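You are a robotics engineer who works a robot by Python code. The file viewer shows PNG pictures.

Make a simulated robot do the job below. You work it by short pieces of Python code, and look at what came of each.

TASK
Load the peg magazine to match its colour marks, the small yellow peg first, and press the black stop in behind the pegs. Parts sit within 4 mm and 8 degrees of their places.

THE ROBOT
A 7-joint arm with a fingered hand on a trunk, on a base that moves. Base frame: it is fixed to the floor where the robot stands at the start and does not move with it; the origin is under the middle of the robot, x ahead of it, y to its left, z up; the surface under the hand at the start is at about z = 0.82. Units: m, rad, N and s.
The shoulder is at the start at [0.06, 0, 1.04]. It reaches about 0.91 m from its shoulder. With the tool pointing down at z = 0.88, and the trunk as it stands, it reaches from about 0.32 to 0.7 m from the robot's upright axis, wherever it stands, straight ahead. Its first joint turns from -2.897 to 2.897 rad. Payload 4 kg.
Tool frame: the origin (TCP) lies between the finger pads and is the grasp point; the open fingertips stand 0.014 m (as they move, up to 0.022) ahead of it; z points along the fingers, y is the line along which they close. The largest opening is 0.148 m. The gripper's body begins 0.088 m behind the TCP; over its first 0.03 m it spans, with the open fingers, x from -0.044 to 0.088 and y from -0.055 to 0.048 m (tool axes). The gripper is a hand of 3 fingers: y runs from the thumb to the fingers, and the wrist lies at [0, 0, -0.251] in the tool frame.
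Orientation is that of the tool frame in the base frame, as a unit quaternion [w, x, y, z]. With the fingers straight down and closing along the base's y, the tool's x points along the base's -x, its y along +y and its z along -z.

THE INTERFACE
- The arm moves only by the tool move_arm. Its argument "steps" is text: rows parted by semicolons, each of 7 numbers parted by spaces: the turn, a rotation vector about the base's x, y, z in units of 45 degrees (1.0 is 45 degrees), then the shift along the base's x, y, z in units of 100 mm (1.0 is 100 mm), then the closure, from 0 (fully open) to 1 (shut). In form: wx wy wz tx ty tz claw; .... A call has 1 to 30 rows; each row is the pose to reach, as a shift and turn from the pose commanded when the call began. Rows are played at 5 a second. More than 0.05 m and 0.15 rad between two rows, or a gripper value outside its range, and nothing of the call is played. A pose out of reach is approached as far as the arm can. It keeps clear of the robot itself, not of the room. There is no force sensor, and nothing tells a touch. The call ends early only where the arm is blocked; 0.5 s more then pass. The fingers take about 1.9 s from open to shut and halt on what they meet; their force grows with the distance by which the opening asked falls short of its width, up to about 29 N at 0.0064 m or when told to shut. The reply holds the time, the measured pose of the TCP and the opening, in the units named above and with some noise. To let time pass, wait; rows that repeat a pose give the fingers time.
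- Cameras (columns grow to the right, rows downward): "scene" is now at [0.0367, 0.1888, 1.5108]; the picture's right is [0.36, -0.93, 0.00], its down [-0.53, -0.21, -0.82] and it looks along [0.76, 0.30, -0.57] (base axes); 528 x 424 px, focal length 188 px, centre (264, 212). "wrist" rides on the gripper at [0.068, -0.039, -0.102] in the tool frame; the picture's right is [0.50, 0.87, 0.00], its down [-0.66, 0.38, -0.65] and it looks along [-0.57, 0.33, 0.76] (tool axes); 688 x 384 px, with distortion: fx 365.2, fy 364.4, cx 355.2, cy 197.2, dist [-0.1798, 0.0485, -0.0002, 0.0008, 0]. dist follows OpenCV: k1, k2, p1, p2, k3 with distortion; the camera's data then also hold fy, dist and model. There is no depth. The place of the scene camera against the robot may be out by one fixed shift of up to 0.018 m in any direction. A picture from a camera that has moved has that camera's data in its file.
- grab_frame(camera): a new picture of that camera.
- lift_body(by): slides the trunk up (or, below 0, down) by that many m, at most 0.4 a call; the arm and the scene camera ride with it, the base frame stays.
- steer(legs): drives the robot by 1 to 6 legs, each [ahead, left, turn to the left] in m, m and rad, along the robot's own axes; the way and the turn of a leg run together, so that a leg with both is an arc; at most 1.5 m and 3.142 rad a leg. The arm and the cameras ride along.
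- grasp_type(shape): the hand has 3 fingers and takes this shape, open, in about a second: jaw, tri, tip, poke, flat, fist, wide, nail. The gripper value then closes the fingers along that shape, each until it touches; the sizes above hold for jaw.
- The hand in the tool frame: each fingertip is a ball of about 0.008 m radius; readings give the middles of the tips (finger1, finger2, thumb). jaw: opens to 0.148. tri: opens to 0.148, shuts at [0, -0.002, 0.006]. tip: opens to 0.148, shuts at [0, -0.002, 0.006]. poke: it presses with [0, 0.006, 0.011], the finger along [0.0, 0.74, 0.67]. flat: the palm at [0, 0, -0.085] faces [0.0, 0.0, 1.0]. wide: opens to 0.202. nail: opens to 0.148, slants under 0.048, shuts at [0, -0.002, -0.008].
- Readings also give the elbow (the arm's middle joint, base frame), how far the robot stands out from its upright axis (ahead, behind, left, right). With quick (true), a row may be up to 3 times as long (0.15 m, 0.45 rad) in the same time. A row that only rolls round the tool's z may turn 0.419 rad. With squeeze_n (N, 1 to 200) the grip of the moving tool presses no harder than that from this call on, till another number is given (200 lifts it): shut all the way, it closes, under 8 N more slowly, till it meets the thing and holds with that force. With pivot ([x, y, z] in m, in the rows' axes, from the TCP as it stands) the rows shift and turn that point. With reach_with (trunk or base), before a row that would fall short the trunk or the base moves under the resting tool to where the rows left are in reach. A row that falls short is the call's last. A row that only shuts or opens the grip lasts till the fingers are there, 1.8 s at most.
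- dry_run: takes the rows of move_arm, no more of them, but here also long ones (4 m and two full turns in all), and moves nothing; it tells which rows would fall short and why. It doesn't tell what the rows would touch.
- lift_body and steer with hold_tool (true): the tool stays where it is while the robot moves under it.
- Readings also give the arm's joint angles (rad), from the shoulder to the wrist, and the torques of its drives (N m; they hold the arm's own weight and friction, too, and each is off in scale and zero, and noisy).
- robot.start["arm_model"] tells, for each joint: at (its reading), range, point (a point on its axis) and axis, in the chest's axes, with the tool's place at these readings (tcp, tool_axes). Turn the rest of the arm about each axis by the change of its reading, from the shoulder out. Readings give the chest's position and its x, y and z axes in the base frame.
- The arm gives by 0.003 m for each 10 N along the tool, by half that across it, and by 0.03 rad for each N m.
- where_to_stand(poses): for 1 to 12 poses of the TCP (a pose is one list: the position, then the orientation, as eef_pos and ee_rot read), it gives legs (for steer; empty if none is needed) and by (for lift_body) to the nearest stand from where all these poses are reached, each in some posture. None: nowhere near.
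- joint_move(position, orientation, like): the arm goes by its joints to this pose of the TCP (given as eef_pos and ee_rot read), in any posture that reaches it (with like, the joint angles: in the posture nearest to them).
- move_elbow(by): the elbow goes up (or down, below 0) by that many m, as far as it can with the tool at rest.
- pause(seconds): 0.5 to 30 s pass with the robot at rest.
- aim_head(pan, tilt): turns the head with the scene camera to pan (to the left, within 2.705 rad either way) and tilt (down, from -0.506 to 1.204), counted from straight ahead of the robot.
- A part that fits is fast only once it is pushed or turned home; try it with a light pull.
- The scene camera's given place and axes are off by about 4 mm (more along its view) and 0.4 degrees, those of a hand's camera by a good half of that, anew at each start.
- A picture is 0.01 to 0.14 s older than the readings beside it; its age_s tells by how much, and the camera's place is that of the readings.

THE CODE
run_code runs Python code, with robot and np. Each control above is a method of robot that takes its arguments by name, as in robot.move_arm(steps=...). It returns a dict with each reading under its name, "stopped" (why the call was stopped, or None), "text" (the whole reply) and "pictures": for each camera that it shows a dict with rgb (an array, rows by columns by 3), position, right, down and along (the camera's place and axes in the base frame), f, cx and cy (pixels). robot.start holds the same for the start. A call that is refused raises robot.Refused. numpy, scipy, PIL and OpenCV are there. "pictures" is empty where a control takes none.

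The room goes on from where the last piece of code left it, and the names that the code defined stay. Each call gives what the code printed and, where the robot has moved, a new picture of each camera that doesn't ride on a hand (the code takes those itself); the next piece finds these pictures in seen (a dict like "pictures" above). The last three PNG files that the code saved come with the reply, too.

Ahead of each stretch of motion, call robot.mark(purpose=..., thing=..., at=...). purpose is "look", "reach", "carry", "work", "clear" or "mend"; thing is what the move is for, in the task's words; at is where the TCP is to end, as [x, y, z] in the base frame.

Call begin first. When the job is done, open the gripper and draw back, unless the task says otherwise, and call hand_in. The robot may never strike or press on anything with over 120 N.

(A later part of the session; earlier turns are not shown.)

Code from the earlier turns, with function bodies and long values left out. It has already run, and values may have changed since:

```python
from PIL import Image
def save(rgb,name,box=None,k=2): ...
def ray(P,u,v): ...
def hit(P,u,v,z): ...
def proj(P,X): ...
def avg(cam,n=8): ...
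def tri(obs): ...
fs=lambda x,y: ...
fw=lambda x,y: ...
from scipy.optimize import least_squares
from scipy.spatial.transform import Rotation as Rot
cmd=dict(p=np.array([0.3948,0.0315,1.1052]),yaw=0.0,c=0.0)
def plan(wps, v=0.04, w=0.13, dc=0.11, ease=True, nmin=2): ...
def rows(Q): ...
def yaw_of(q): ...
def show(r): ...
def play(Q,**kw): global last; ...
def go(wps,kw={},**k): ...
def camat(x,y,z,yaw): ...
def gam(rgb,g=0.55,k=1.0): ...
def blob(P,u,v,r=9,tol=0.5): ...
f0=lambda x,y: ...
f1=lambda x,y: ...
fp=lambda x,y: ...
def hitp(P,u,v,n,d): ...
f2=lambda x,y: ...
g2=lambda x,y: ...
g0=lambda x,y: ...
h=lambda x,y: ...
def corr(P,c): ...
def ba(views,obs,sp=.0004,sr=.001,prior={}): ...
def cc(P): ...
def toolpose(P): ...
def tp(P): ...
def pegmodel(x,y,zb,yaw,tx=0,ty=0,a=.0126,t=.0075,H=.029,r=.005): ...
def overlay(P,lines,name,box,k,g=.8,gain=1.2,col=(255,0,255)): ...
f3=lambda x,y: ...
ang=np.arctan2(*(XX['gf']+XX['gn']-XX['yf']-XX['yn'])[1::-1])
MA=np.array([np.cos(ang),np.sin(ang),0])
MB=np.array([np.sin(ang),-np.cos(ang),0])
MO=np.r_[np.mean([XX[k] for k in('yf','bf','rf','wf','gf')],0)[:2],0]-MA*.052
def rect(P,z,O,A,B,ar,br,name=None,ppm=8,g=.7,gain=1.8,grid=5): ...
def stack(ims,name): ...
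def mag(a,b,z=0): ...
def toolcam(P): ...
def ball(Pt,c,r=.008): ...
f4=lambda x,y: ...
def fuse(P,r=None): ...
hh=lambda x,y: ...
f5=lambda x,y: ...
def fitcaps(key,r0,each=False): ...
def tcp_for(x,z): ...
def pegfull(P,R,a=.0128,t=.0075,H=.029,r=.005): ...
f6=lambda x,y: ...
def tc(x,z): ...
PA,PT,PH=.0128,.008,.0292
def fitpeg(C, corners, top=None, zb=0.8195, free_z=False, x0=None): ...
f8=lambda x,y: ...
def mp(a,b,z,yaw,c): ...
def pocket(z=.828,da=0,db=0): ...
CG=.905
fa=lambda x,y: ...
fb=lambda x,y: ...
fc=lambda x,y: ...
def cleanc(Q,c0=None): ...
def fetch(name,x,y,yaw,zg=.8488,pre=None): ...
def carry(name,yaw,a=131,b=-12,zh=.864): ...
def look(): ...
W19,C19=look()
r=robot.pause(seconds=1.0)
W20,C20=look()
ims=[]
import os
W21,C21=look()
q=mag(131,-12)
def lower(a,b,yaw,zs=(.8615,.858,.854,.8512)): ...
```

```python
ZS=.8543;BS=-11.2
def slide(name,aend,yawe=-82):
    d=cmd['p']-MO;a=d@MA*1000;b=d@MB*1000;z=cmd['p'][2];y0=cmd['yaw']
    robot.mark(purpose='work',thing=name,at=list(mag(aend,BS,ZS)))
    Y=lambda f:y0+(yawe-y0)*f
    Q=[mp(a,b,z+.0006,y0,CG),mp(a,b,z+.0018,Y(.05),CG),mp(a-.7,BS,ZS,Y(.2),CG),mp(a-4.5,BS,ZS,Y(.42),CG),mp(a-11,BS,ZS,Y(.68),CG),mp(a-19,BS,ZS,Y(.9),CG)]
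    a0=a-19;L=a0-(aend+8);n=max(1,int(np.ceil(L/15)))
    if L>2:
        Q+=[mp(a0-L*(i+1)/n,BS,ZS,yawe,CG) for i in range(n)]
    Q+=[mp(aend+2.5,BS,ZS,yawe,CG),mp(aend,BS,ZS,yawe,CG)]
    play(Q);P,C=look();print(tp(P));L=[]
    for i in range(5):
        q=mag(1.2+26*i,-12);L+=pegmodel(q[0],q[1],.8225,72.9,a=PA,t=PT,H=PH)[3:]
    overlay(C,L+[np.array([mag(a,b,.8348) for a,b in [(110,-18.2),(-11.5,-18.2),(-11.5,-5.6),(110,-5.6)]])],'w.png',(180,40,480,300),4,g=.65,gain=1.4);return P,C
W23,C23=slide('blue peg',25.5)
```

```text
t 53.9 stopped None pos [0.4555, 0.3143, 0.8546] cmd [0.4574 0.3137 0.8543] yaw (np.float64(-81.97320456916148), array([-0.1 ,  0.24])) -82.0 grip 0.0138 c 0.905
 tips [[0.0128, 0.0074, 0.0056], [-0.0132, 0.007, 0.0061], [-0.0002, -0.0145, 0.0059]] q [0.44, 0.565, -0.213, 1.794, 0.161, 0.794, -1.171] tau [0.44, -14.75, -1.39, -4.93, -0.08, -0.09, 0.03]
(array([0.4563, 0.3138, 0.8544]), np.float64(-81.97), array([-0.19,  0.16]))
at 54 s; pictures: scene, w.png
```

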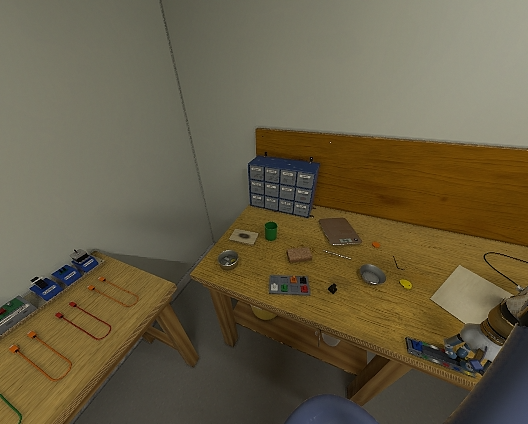

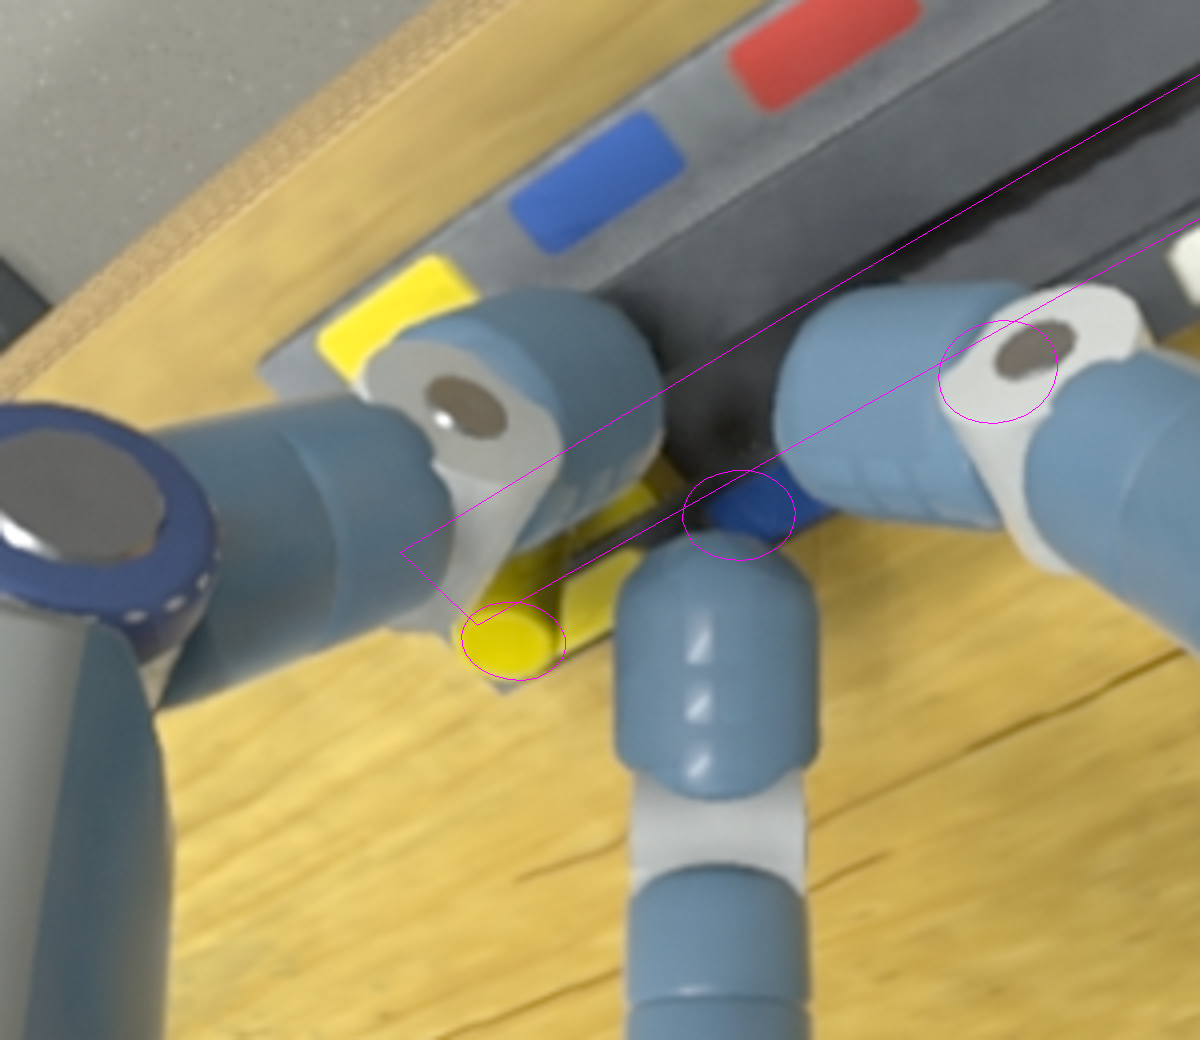

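```python
save(gam(W23['rgb'],.8,1.2),'w.png',None,2)
S23=avg('scene',6);save(gam(S23['rgb'],.8,1.2),'s.png',(380,300,500,400),10)
save(gam(S23['rgb'],.8,1.1),'s2.png',(180,180,528,424),4)
```

```text
at 54 s; pictures: w.png, s.png, s2.png
```

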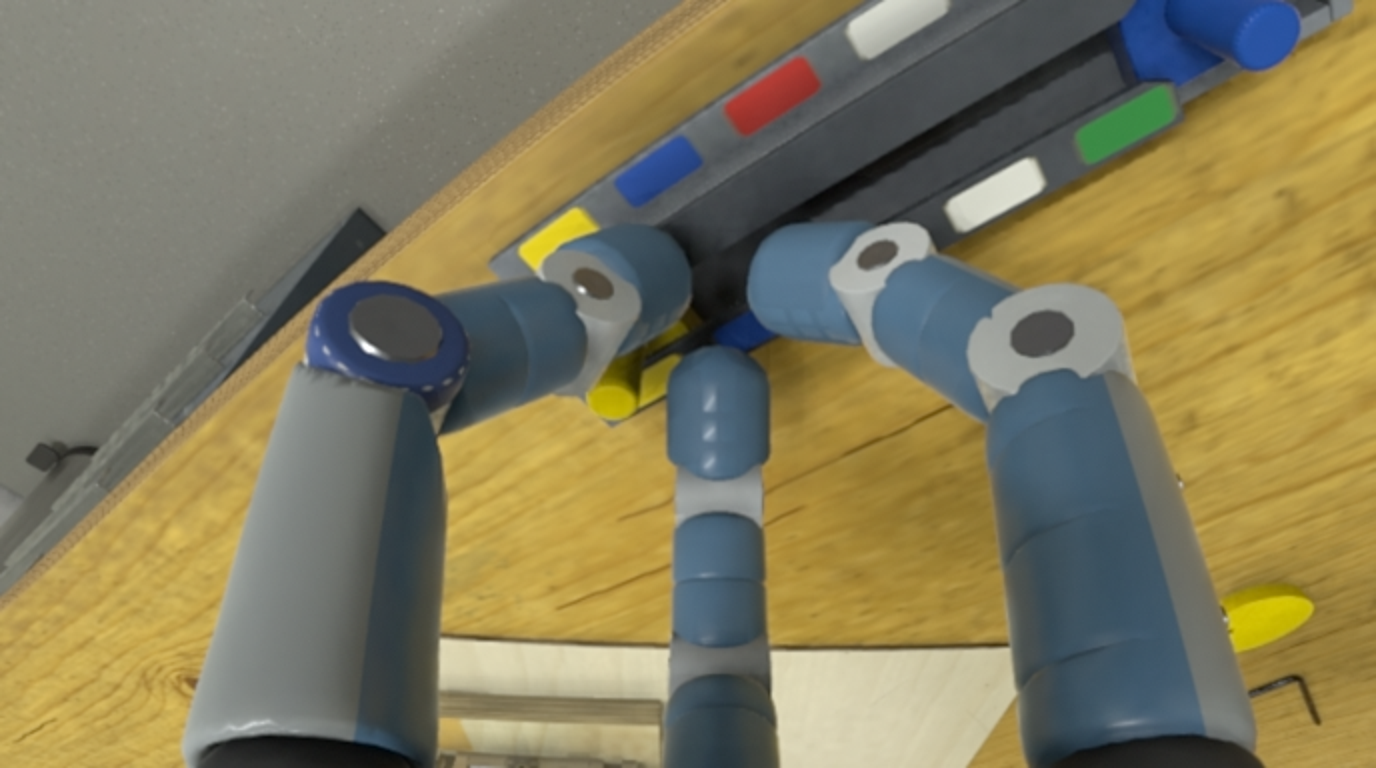

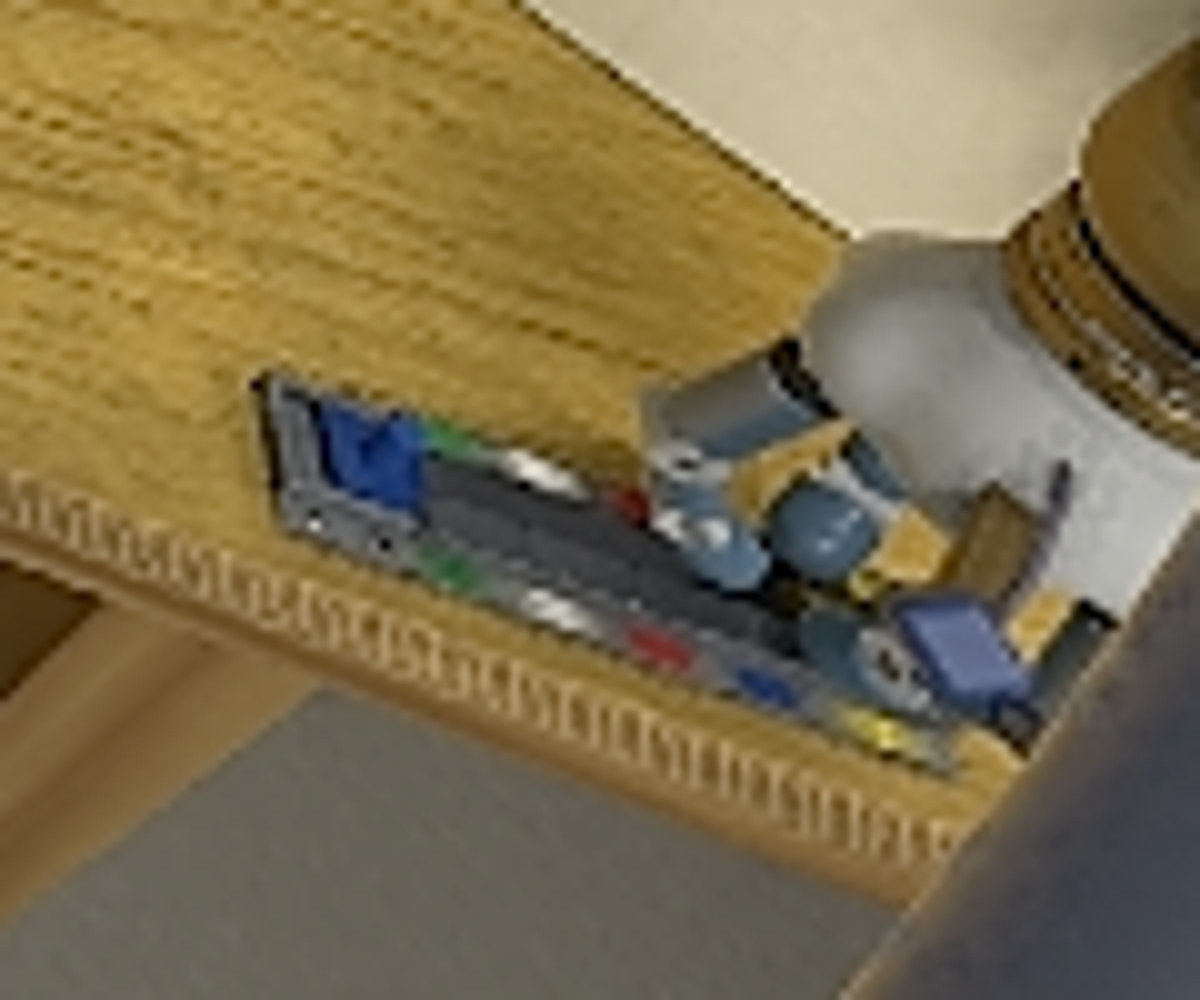

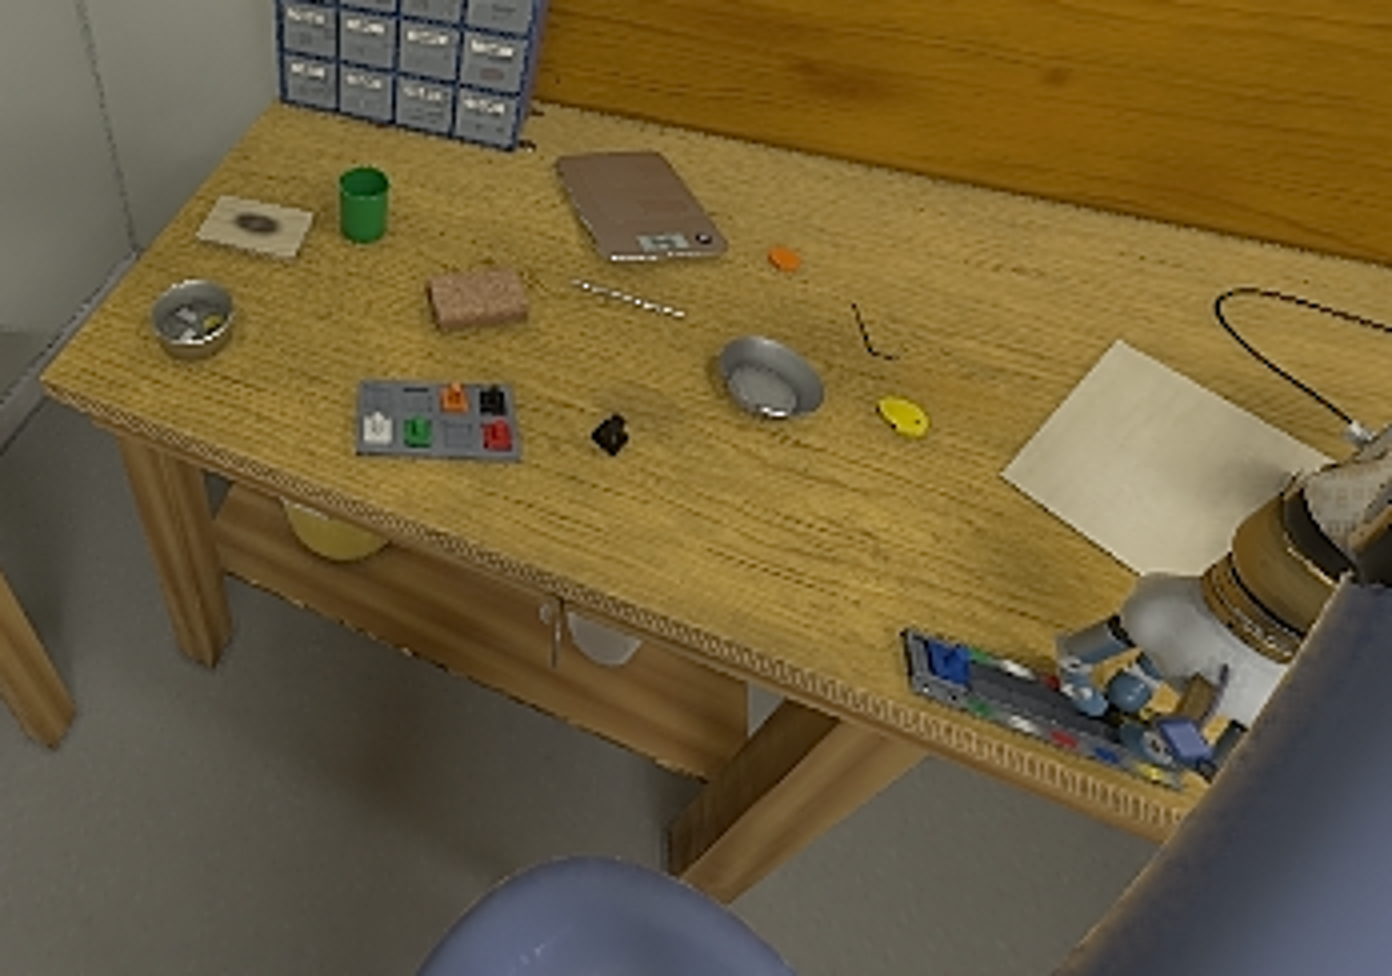

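```python
X=hit(C23,*hh(1267,35),.8517);print((X-MO)@MA*1000,(X-MO)@MB*1000)
overlay(C23,pegmodel(X[0],X[1],.8225,72.9,a=PA,t=PT,H=PH)+pocket()+[np.array([mag(a,b,.8348) for a,b in [(100,-18.2),(110.5,-18.2),(114.5,-22.2),(114.5,-29.5)]]),np.array([mag(a,b,.8348) for a,b in [(100,-5.6),(110.5,-5.6),(114.5,-1.6),(114.5,5.4)]])],'w.png',(530,0,688,80),9,g=.65,gain=1.4)
save(gam(W23['rgb'],.6,1.6),'w2.png',(530,0,688,80),9)
```

```text
123.70900764889026 -13.586216650219429
at 54 s; pictures: w.png, w2.png
```

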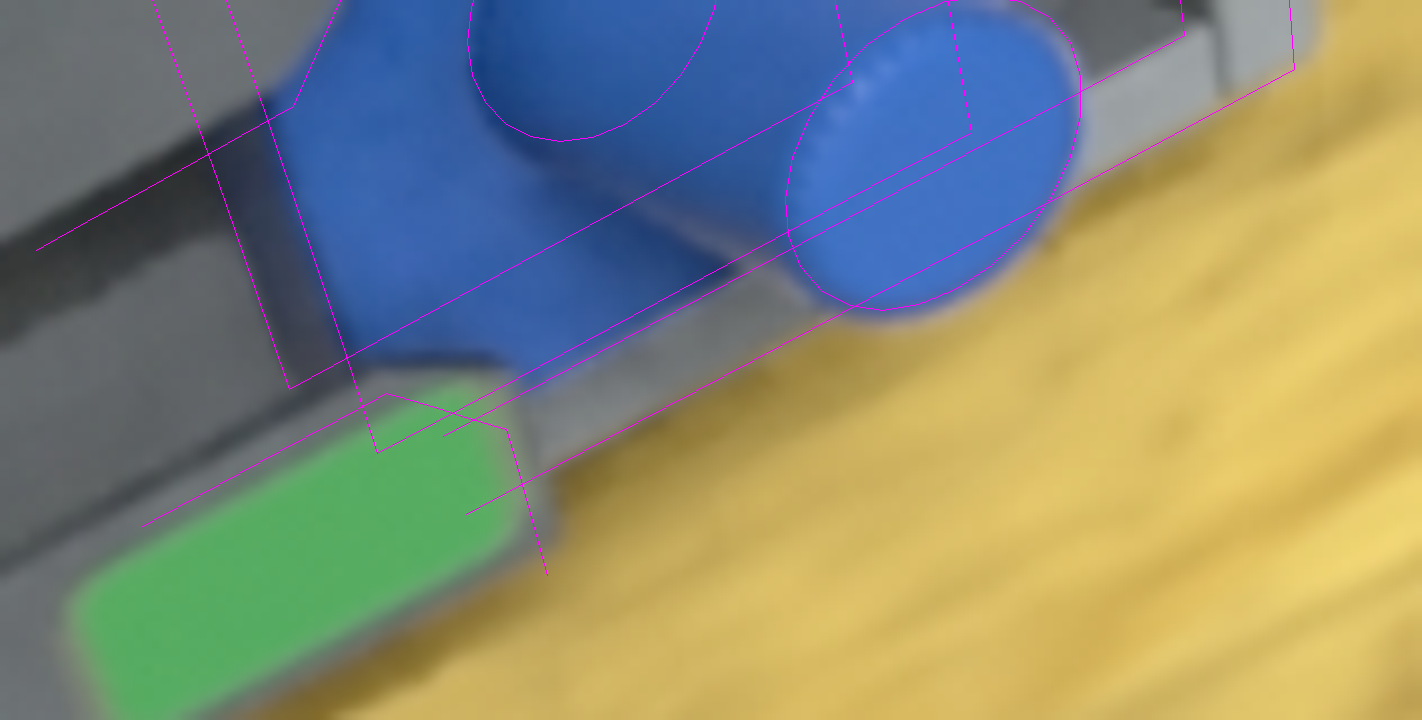

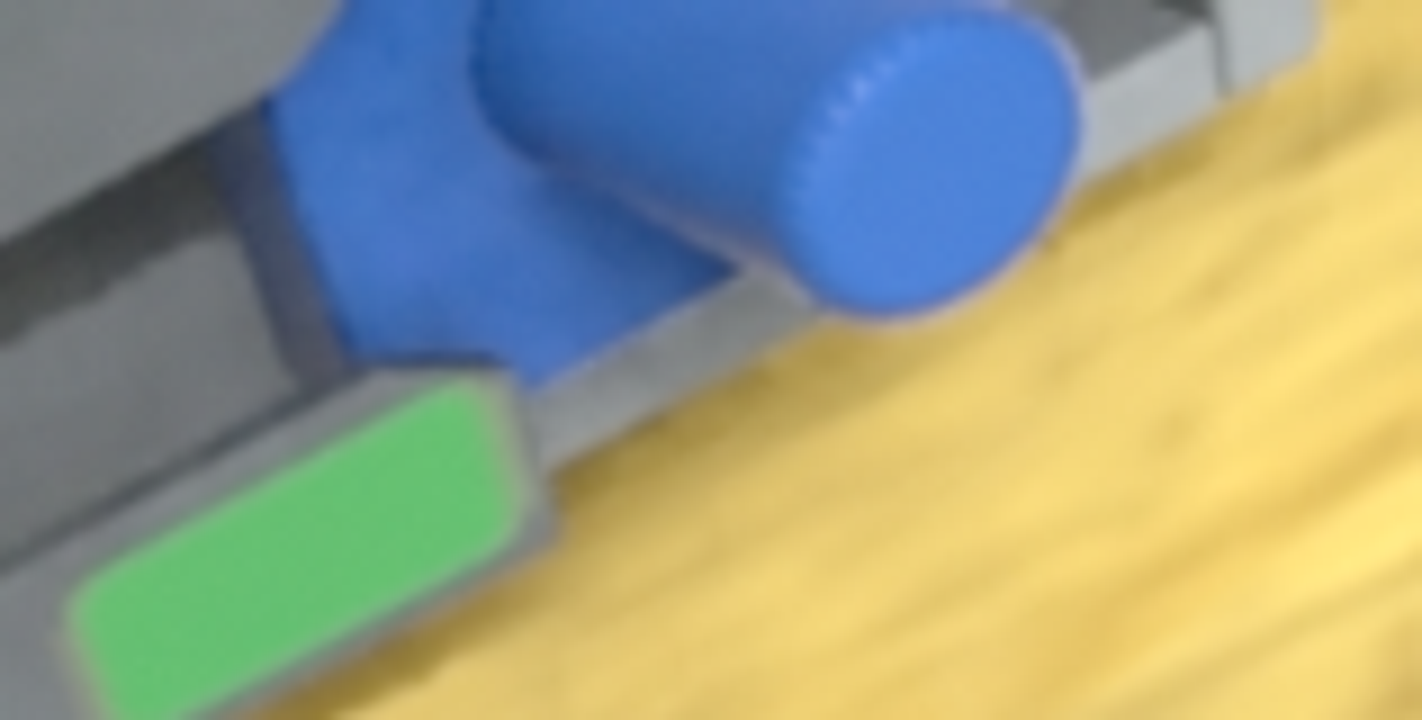

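```python
ZS=.8532
robot.mark(purpose='mend',thing='blue peg',at=list(mag(124,-11.3,ZS)))
go([mp(40,-11.2,.864,-81,CG),mp(95,-11.3,.877,-78,CG),mp(121,-11.3,.874,-77,CG),mp(124,-11.3,.864,-77,CG),mp(124,-11.3,ZS,-77,CG)],v=.018)
W24,C24=look();print(tp(W24));q=mag(123,-12)
overlay(C24,pegmodel(q[0],q[1],.8225,72.9,a=PA,t=PT,H=PH)+pocket(),'w.png',(260,30,460,210),6,g=.65,gain=1.4)
```

```text
t 55.9 stopped None pos [0.4862, 0.4069, 0.8535] cmd [0.4862 0.4079 0.8532] yaw (np.float64(-77.08781930167258), array([-0.36,  0.29])) -77.0 grip 0.0137 c 0.905
 tips [[0.0128, 0.0074, 0.0056], [-0.0132, 0.007, 0.0061], [-0.0002, -0.0145, 0.0059]] q [0.267, 0.452, -0.169, 1.991, 0.117, 0.7, -1.035] tau [0.35, -12.58, -0.82, -5.09, 0.01, -0.09, 0.06]
(array([0.4857, 0.4076, 0.8533]), np.float64(-76.97), array([-0.38,  0.23]))
at 56 s; pictures: scene, w.png
```

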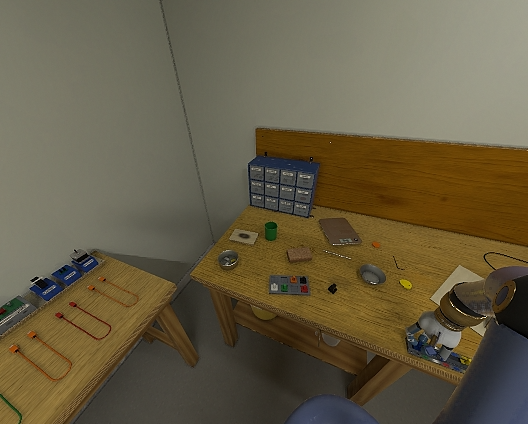

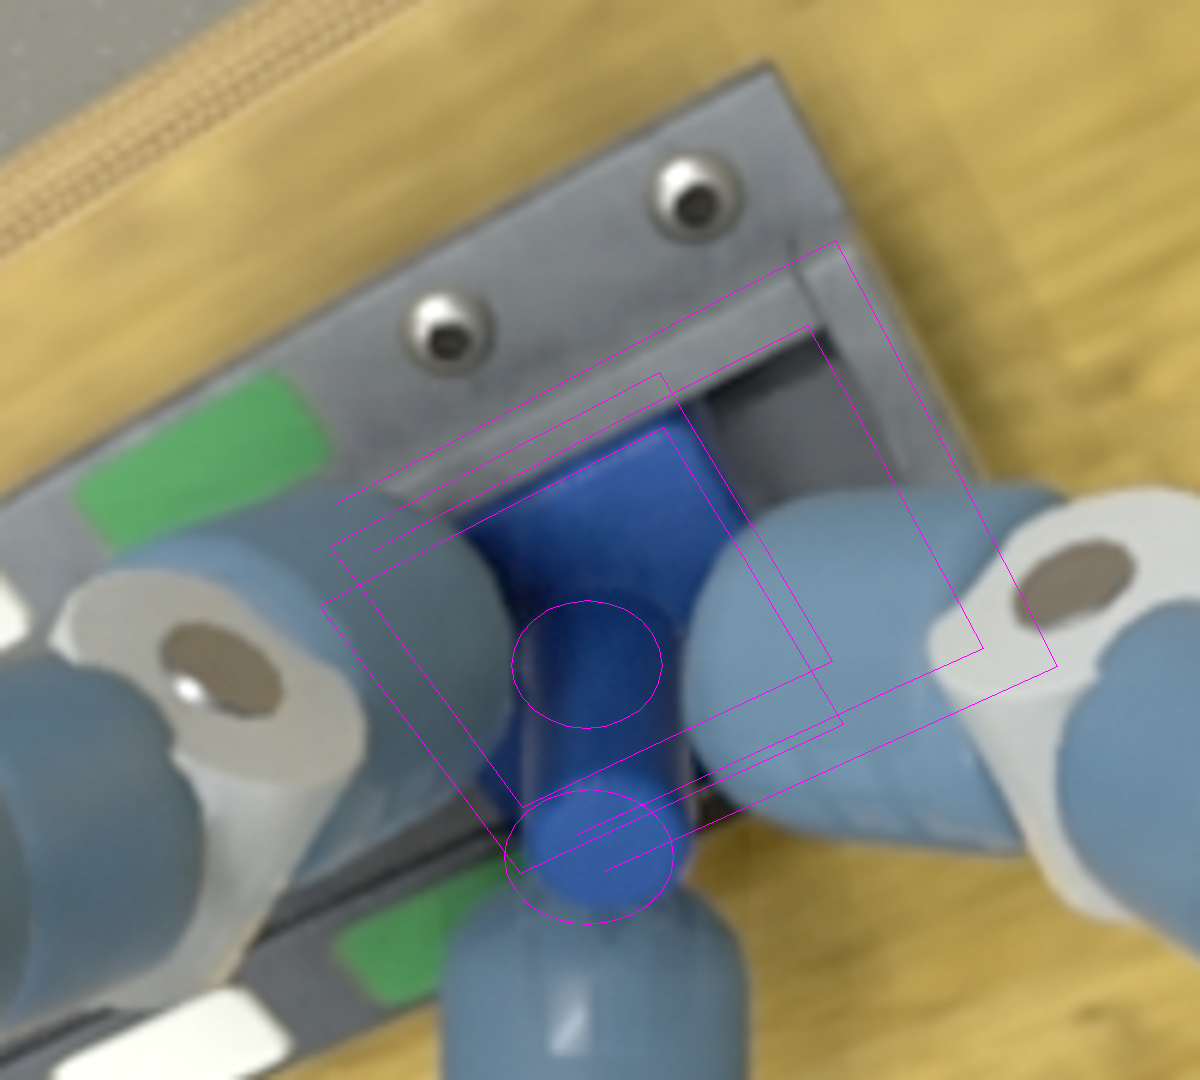

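```python
robot.mark(purpose='work',thing='blue peg',at=list(mag(25.5,-11.5,ZS)))
BS=-11.6
play([mp(a,BS,ZS,-77,CG) for a in (122,119,115.5,112)])
W25,C25=look();print(tp(W25));q=mag(113.3,-12)
overlay(C25,pegmodel(q[0],q[1],.8225,72.9,a=PA,t=PT,H=PH)+pocket(),'w.png',(260,30,460,210),6,g=.65,gain=1.4)
```

```text
t 56.9 stopped None pos [0.4818, 0.3966, 0.8529] cmd [0.4823 0.3965 0.8532] yaw (np.float64(-77.0874282363134), array([-0.27,  0.21])) -77.0 grip 0.0137 c 0.905
 tips [[0.0128, 0.0074, 0.0056], [-0.0132, 0.007, 0.0061], [-0.0002, -0.0145, 0.0059]] q [0.295, 0.464, -0.169, 1.974, 0.122, 0.707, -1.065] tau [0.51, -13.03, -1.12, -4.94, -0.09, -0.04, 0.02]
(array([0.482 , 0.3963, 0.8528]), np.float64(-77.04), array([-0.39,  0.17]))
at 57 s; pictures: scene, w.png
```

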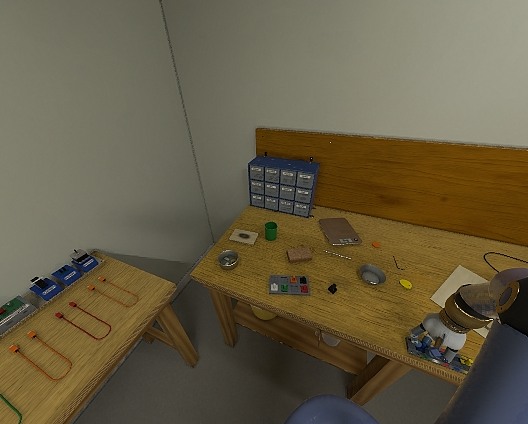

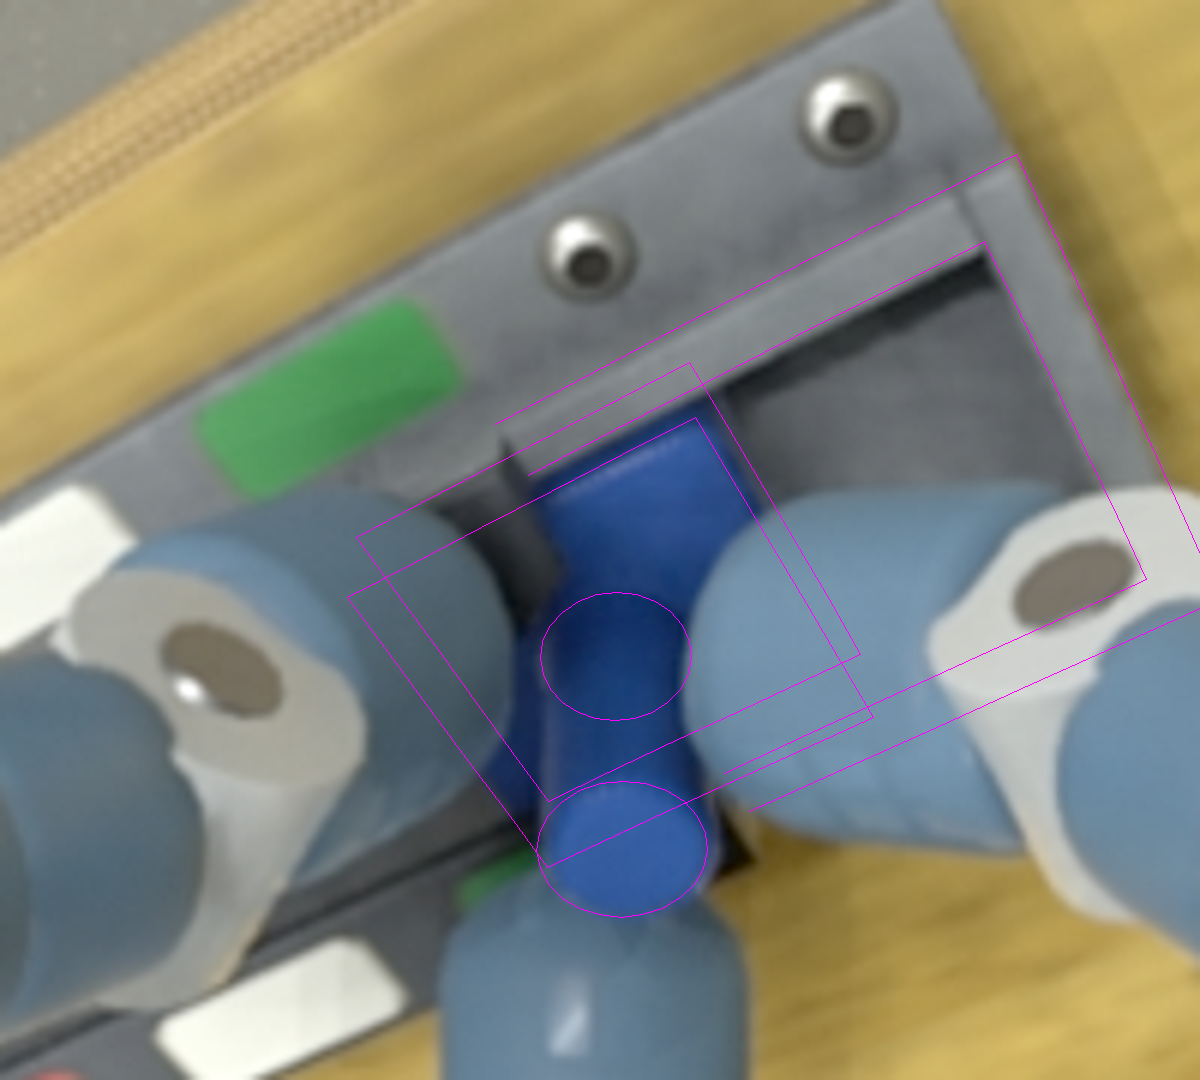

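```python
def slotpic():
    P,C=look();print(tp(P));L=[]
    for i in range(5):
        q=mag(1.2+26*i,-12);L+=pegmodel(q[0],q[1],.8225,72.9,a=PA,t=PT,H=PH)[3:]
    overlay(C,L+[np.array([mag(a,b,.8348) for a,b in [(110,-18.2),(-11.5,-18.2),(-11.5,-5.6),(110,-5.6)]])],'w.png',(180,40,480,300),4,g=.65,gain=1.4);return P,C
Q=plan([mp(32,BS,ZS,-77,CG)],v=.015)
play(np.vstack([Q,mp(28,BS,ZS,-77,CG),mp(24.7,BS,ZS,-77,CG)]))
W26,C26=slotpic()
```

```text
t 59.0 stopped None pos [0.4558, 0.3127, 0.8521] cmd [0.4567 0.3131 0.8532] yaw (np.float64(-76.92683499888558), array([-0.43,  0.2 ])) -77.0 grip 0.0137 c 0.905
 tips [[0.0134, 0.0085, 0.0068], [-0.0132, 0.007, 0.0061], [-0.0002, -0.0145, 0.0059]] q [0.449, 0.569, -0.206, 1.796, 0.162, 0.787, -1.262] tau [0.49, -14.77, -1.39, -5.02, -0.09, -0.14, 0.03]
(array([0.4561, 0.3129, 0.8526]), np.float64(-77.0), array([-0.47,  0.14]))
at 59 s; pictures: scene, w.png
```

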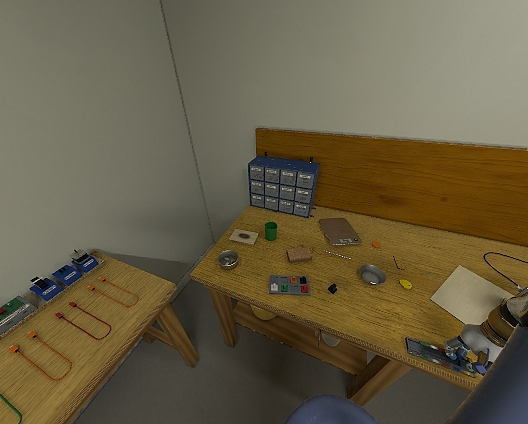

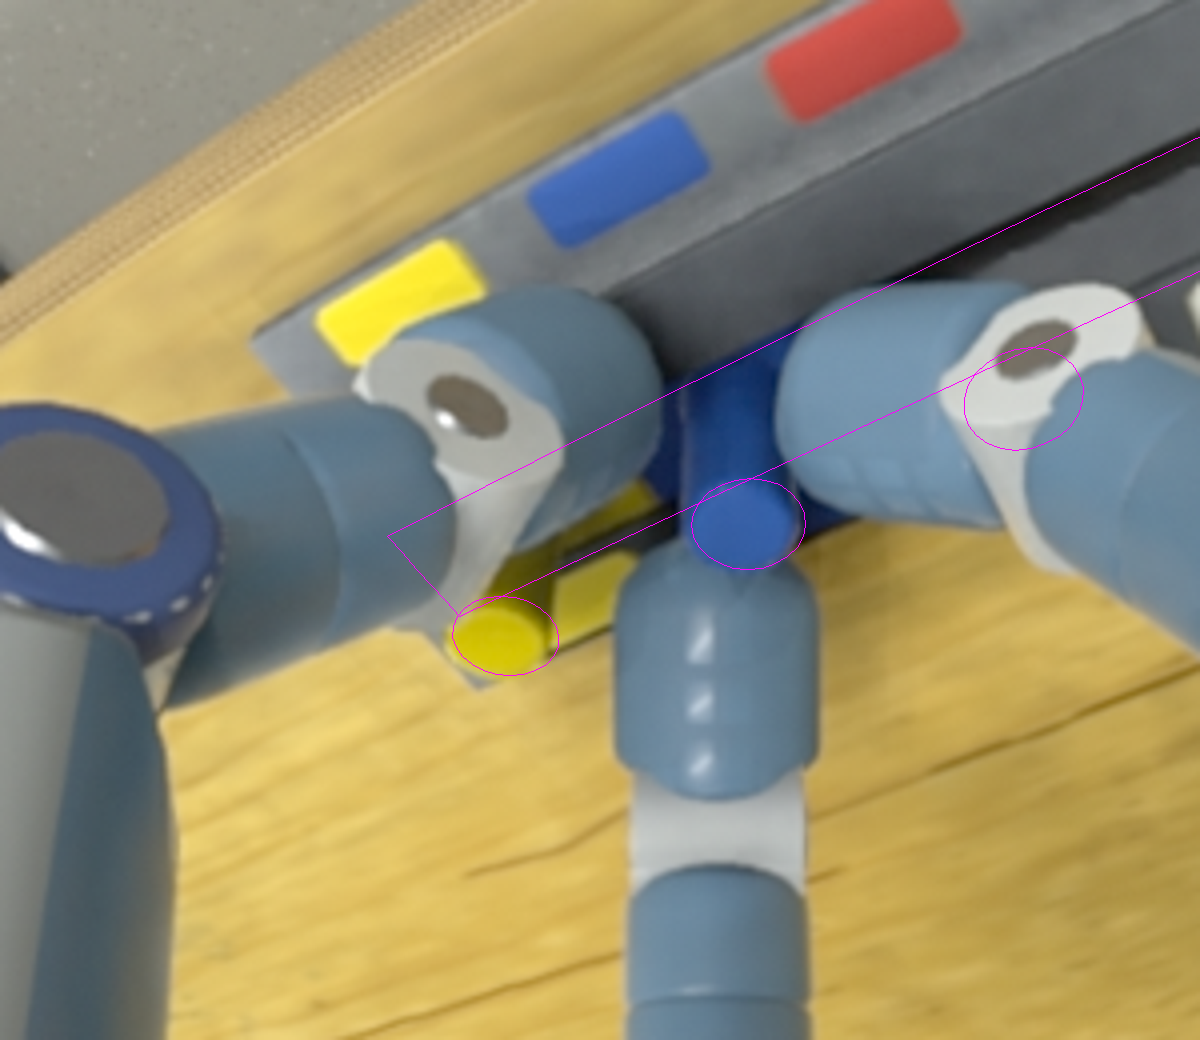

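```python
CO=.88
def to_next(prev,name,x,y,yaw,zg=.8488,c=CO,zt=.905):
    p=cmd['p'].copy();y0=cmd['yaw'];c0=cmd['c'];p[:2]+=MA[:2]*.0016
    robot.mark(purpose='reach',thing=name,at=[x,y,zg])
    up=np.array([[p[0],p[1],p[2]+.003,y0,c0],[p[0],p[1],p[2]+.012,y0,c0]])
    s=dict(cmd);cmd.update(p=up[-1,:3].copy())
    d=np.array([x-p[0],y-p[1]]);L=np.linalg.norm(d);d/=L
    Q=plan([(p[0]+d[0]*.01,p[1]+d[1]*.01,p[2]+.031,y0,c0),(p[0]+d[0]*L*.5,p[1]+d[1]*L*.5,zt,(y0+yaw)/2,c0),(x-d[0]*.02,y-d[1]*.02,zg+.045,yaw,c0),(x,y,zg+.026,yaw,c0)],v=.038)
    cmd.update(s);Q[2:,4]=c
    dn=np.array([[x,y,zg+dz,yaw,c] for dz in(.017,.009,.003,0)])
    return np.vstack([up,Q,dn])
Q=to_next('blue peg','red peg',.6606,.7474,-62);print(len(Q));print(Q.round(4))
r=fetch('red peg',.6606,.7474,-62,pre=Q)
W27,C27=look();print(tp(W27))
overlay(C27,pegmodel(.6603,.7472,.822,1.1,a=PA,t=PT,H=PH),'w.png',(230,60,490,260),4,g=.65,gain=1.4)
```

```text
21
[[  0.4572   0.3146   0.8562 -77.       0.905 ]
 [  0.4572   0.3146   0.8652 -77.       0.905 ]
 [  0.4601   0.3207   0.8809 -77.       0.905 ]
 [  0.4693   0.3404   0.8896 -76.7995   0.905 ]
 [  0.4826   0.3687   0.8952 -76.011    0.88  ]
 [  0.4983   0.402    0.8994 -74.7863   0.88  ]
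 [  0.5154   0.4384   0.9023 -73.2993   0.88  ]
 [  0.5329   0.4757   0.9041 -71.7241   0.88  ]
 [  0.5499   0.5119   0.9049 -70.2347   0.88  ]
 [  0.5657   0.5456   0.905  -68.9298   0.88  ]
 [  0.5819   0.5799   0.9046 -67.4107   0.88  ]
 [  0.5983   0.6149   0.9036 -65.7616   0.88  ]
 [  0.6145   0.6494   0.902  -64.193    0.88  ]
 [  0.6301   0.6824   0.8996 -62.915    0.88  ]
 [  0.6444   0.7129   0.8962 -62.1382   0.88  ]
 [  0.6561   0.7377   0.8877 -62.       0.88  ]
 [  0.6606   0.7474   0.8748 -62.       0.88  ]
 [  0.6606   0.7474   0.8658 -62.       0.88  ]
 [  0.6606   0.7474   0.8578 -62.       0.88  ]
 [  0.6606   0.7474   0.8518 -62.       0.88  ]
 [  0.6606   0.7474   0.8488 -62.       0.88  ]]
t 64.7 stopped None pos [0.66, 0.7485, 0.849] cmd [0.6606 0.7474 0.8488] yaw (np.float64(-61.848863998120564), array([ 0.04, -0.16])) -62.0 grip 0.0073 c 1.0
 tips [[0.0096, 0.0059, 0.0051], [-0.0104, 0.0064, 0.0053], [0.0004, -0.0097, 0.0066]] q [-0.435, 0.642, 0.002, 1.658, 0.0, 0.84, -0.353] tau [0.53, -15.89, -0.41, -5.54, -0.05, -0.04, 0.04]
(array([0.6605, 0.7476, 0.8488]), np.float64(-61.81), array([ 0.06, -0.05]))
at 65 s; pictures: scene, w.png
```

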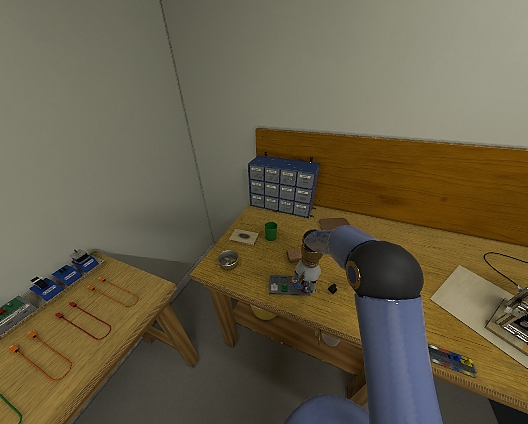

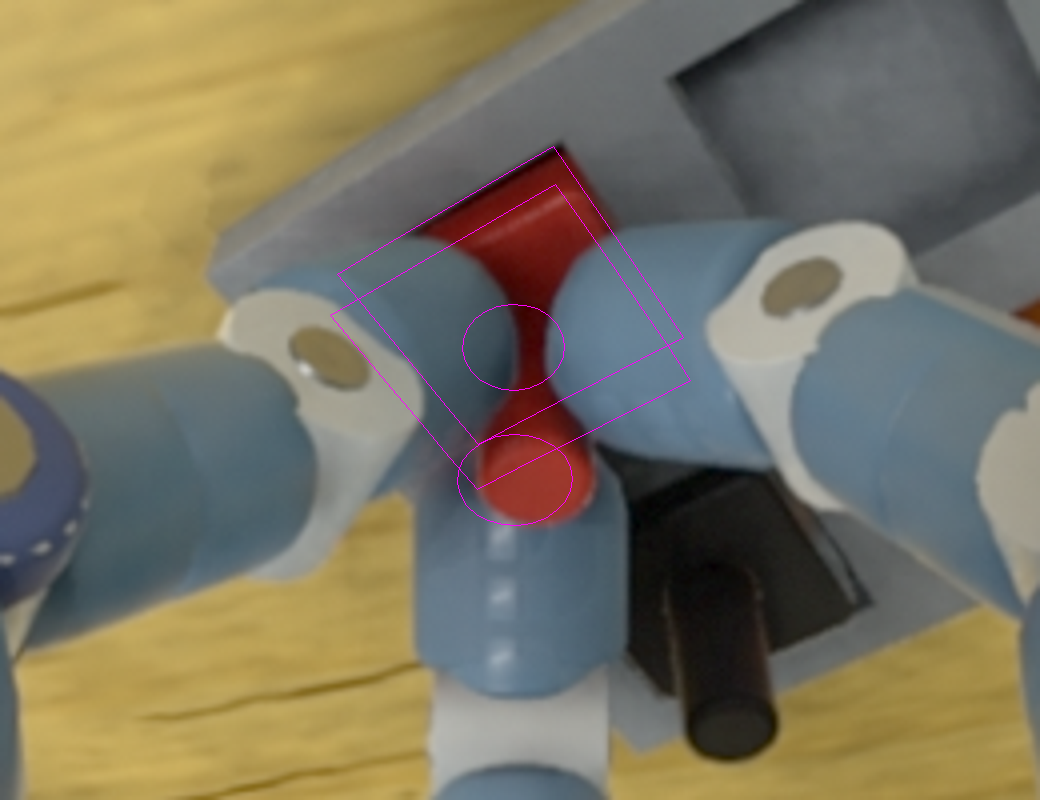

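```python
def hoverpic(zh=.864):
    P,C=look();q=mag(131,-12);print(tp(P))
    overlay(C,pegmodel(q[0],q[1],zh-.0272,72.9,a=PA,t=PT,H=PH)+pocket(),'w.png',(270,50,450,200),7,g=.65,gain=1.4);return P,C
carry('red peg',-80.3,a=130.5,b=-11.8)
W28,C28=hoverpic()
```

```text
t 68.5 stopped None pos [0.4861, 0.412, 0.8633] cmd [0.4876 0.4143 0.864 ] yaw (np.float64(-80.18358743914352), array([-0.18,  0.15])) -80.3 grip 0.0065 c 1.0
 tips [[0.0096, 0.0059, 0.0051], [-0.0104, 0.0064, 0.0053], [0.0001, -0.009, 0.0058]] q [0.255, 0.428, -0.171, 1.993, 0.108, 0.723, -0.96] tau [0.26, -13.02, -1.27, -4.66, -0.16, -0.11, 0.06]
(array([0.4867, 0.4133, 0.8636]), np.float64(-80.22), array([-0.23,  0.15]))
at 68 s; pictures: scene, w.png
```

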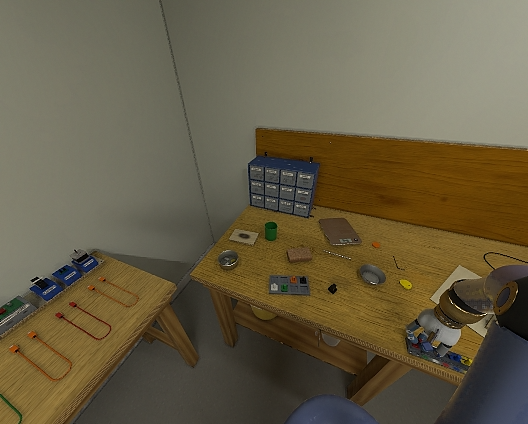

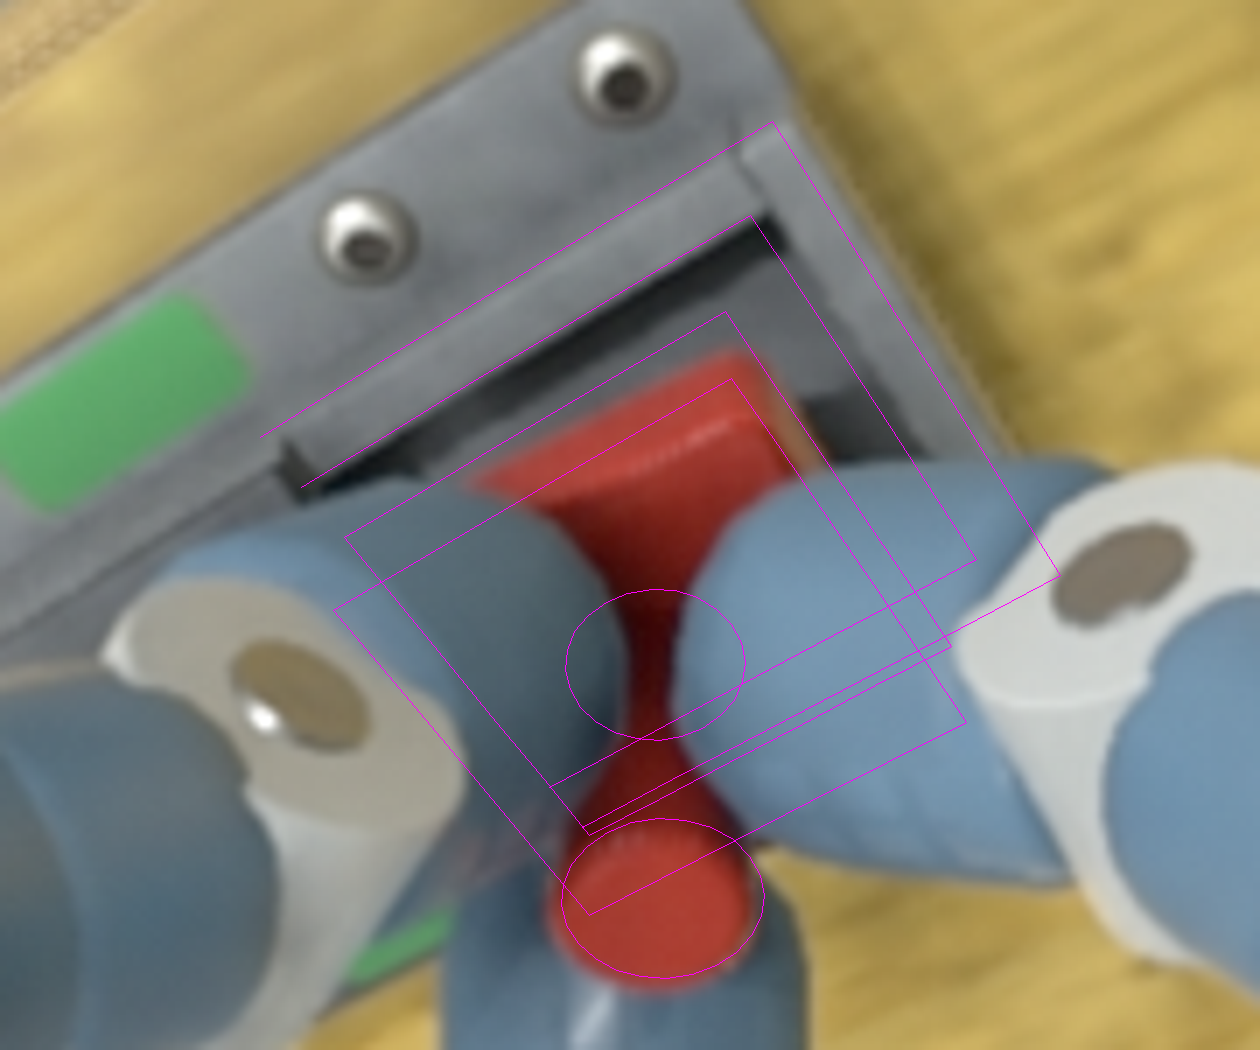

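```python
def dline(q,p):
    d=q[-1]-q[0];d/=np.linalg.norm(d);i=np.linalg.norm(q-p,axis=1).argmin();return d[0]*(p-q[i])[1]-d[1]*(p-q[i])[0]
def fitheld(C,F,edges,top,pk,zb):
    # edges: dict name->pixel pts; names: bn (bottom,-b side), tn, bb (bottom,+a side), tb ; pk: dict n (rim inner -b edge), b (rim inner back edge)
    def pres(p):
        r=[]
        for k,(A,B) in dict(n=((114.5,-25.4),(146.3,-25.4)),b=((146.3,-25.4),(146.3,1.5))).items():
            q=proj(C,np.linspace(mag(A[0]+p[0],A[1]+p[1],.828),mag(B[0]+p[0],B[1]+p[1],.828),30))
            r+=[dline(q,F(*x)) for x in pk[k]]
        return r
    o=least_squares(pres,[0,0]);da,db=o.x;print('pocket offset a,b',o.x.round(2),o.fun.round(1))
    def model(p):
        R=Rot.from_rotvec(np.radians(p[4])*MA+np.radians(p[5])*MB).as_matrix()@Rot.from_euler('z',np.degrees(ang)+p[3],degrees=True).as_matrix()
        return mag(p[0],p[1],zb+p[2]/1000),R
    E=dict(bn=([-1,1,0],[1,1,0]),tn=([-1,1,1],[1,1,1]),bb=([1,1,0],[1,-1,0]),tb=([1,1,1],[1,-1,1]))
    def res(p):
        P,R=model(p);r=[]
        for k,pts in edges.items():
            q=proj(C,(np.linspace(*E[k],30)*[.0127,.0127,PT])@R.T+P);r+=[dline(q,F(*x))/.5 for x in pts]
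        r+=list((proj(C,P+R[:,2]*.0288)[0]-F(*top))/.5)
        return r+[p[2]/.7,p[4]/4,p[5]/4]
    o=least_squares(res,[131,-12,0,0,0,0]);p=o.x;print('foot a,b rel pocket frame',round(p[0]-da,2),round(p[1]-db,2),'dz',p[2].round(2),'yaw',p[3].round(1),'tilt about a,b',p[4:].round(1),o.fun.round(1))
    P,R=model(p);overlay(C,pegfull(P,R,a=.0127,t=PT,H=.0288)+pocket(da=da,db=db),'w.png',(270,50,450,200),7,g=.65,gain=1.4);return p,da,db
F7=lambda x,y:np.array((270+x/7-.5,50+y/7-.5))
fitheld(C28,F7,dict(bn=[(490,474),(715,354)],tn=[(580,497),(720,424)],bb=[(780,380),(828,456)],tb=[(775,435),(797,470)]),(652,907),dict(n=[(330,478),(750,222)],b=[(775,225),(920,445)]),.864-.0272)
```

```text
pocket offset a,b [0.87 0.39] [ 0.2 -0.2  0.1 -0.1]
foot a,b rel pocket frame 130.3 -10.72 dz -0.24 yaw -2.2 tilt about a,b [-2.   2.3] [-0.1 -1.1  1.2  0.7  0.3 -0.1 -0.1 -0.2  0.4  0.6 -0.3 -0.5  0.6]
at 68 s; pictures: w.png
```

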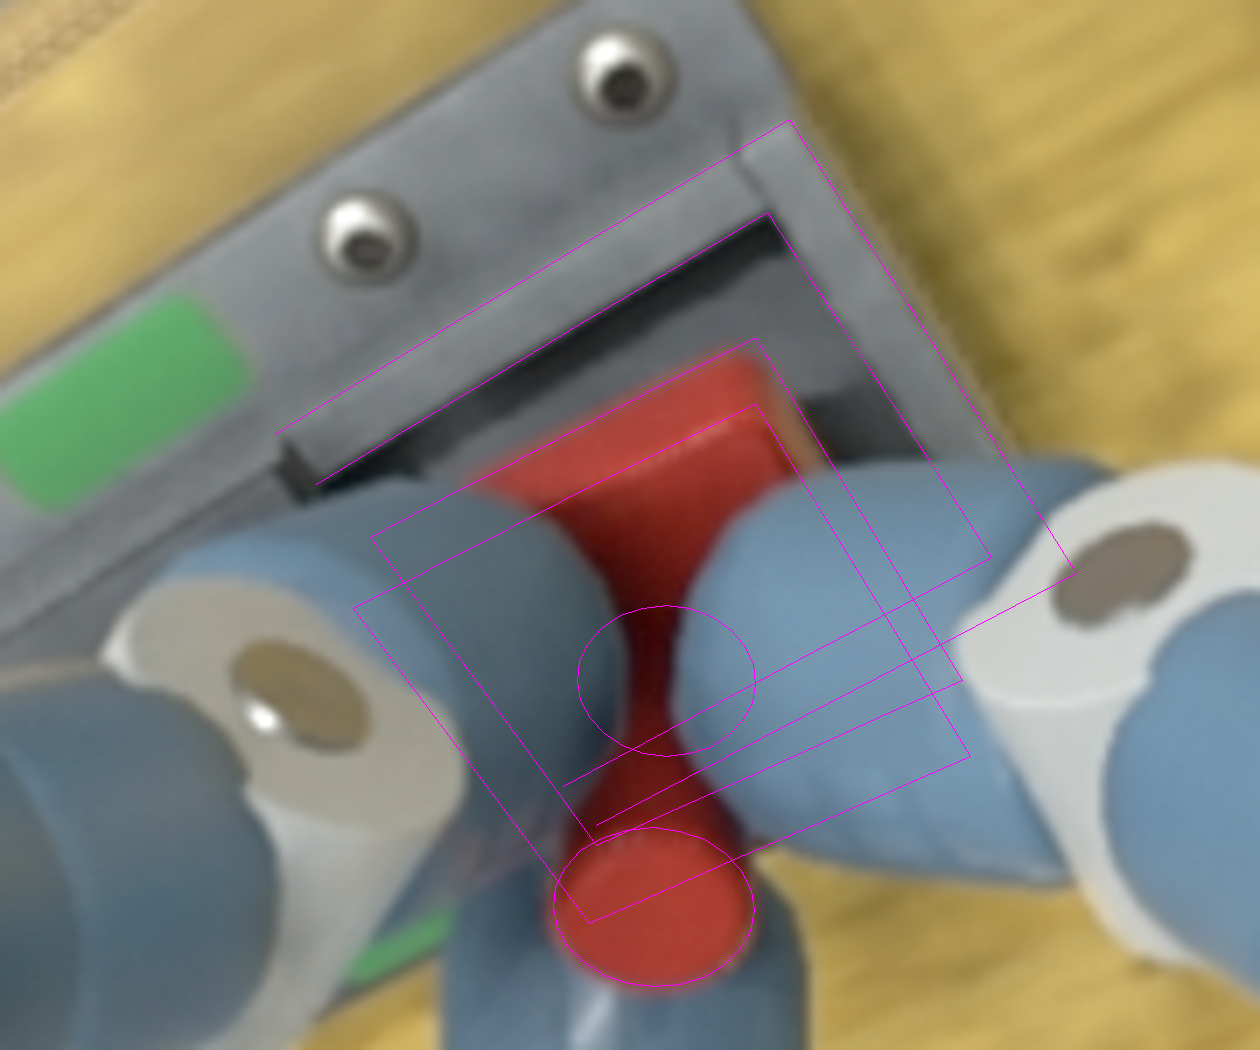

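```python
W29,C29=lower(131.2,-13.0,-78.4)
```

```text
t 69.6 stopped None pos [0.4847, 0.414, 0.8503] cmd [0.4866 0.4153 0.8512] yaw (np.float64(-78.39360209212924), array([-0.18,  0.14])) -78.4 grip 0.0077 c 1.0
 tips [[0.0096, 0.0059, 0.0051], [-0.0104, 0.0064, 0.0053], [0.0002, -0.0085, 0.0051]] q [0.262, 0.449, -0.159, 2.007, 0.108, 0.688, -0.991] tau [0.36, -12.86, -0.93, -4.51, -0.09, -0.08, 0.07]
(array([0.486 , 0.4147, 0.851 ]), np.float64(-78.39), array([-0.31,  0.24]))
at 70 s; pictures: scene, w.png
```

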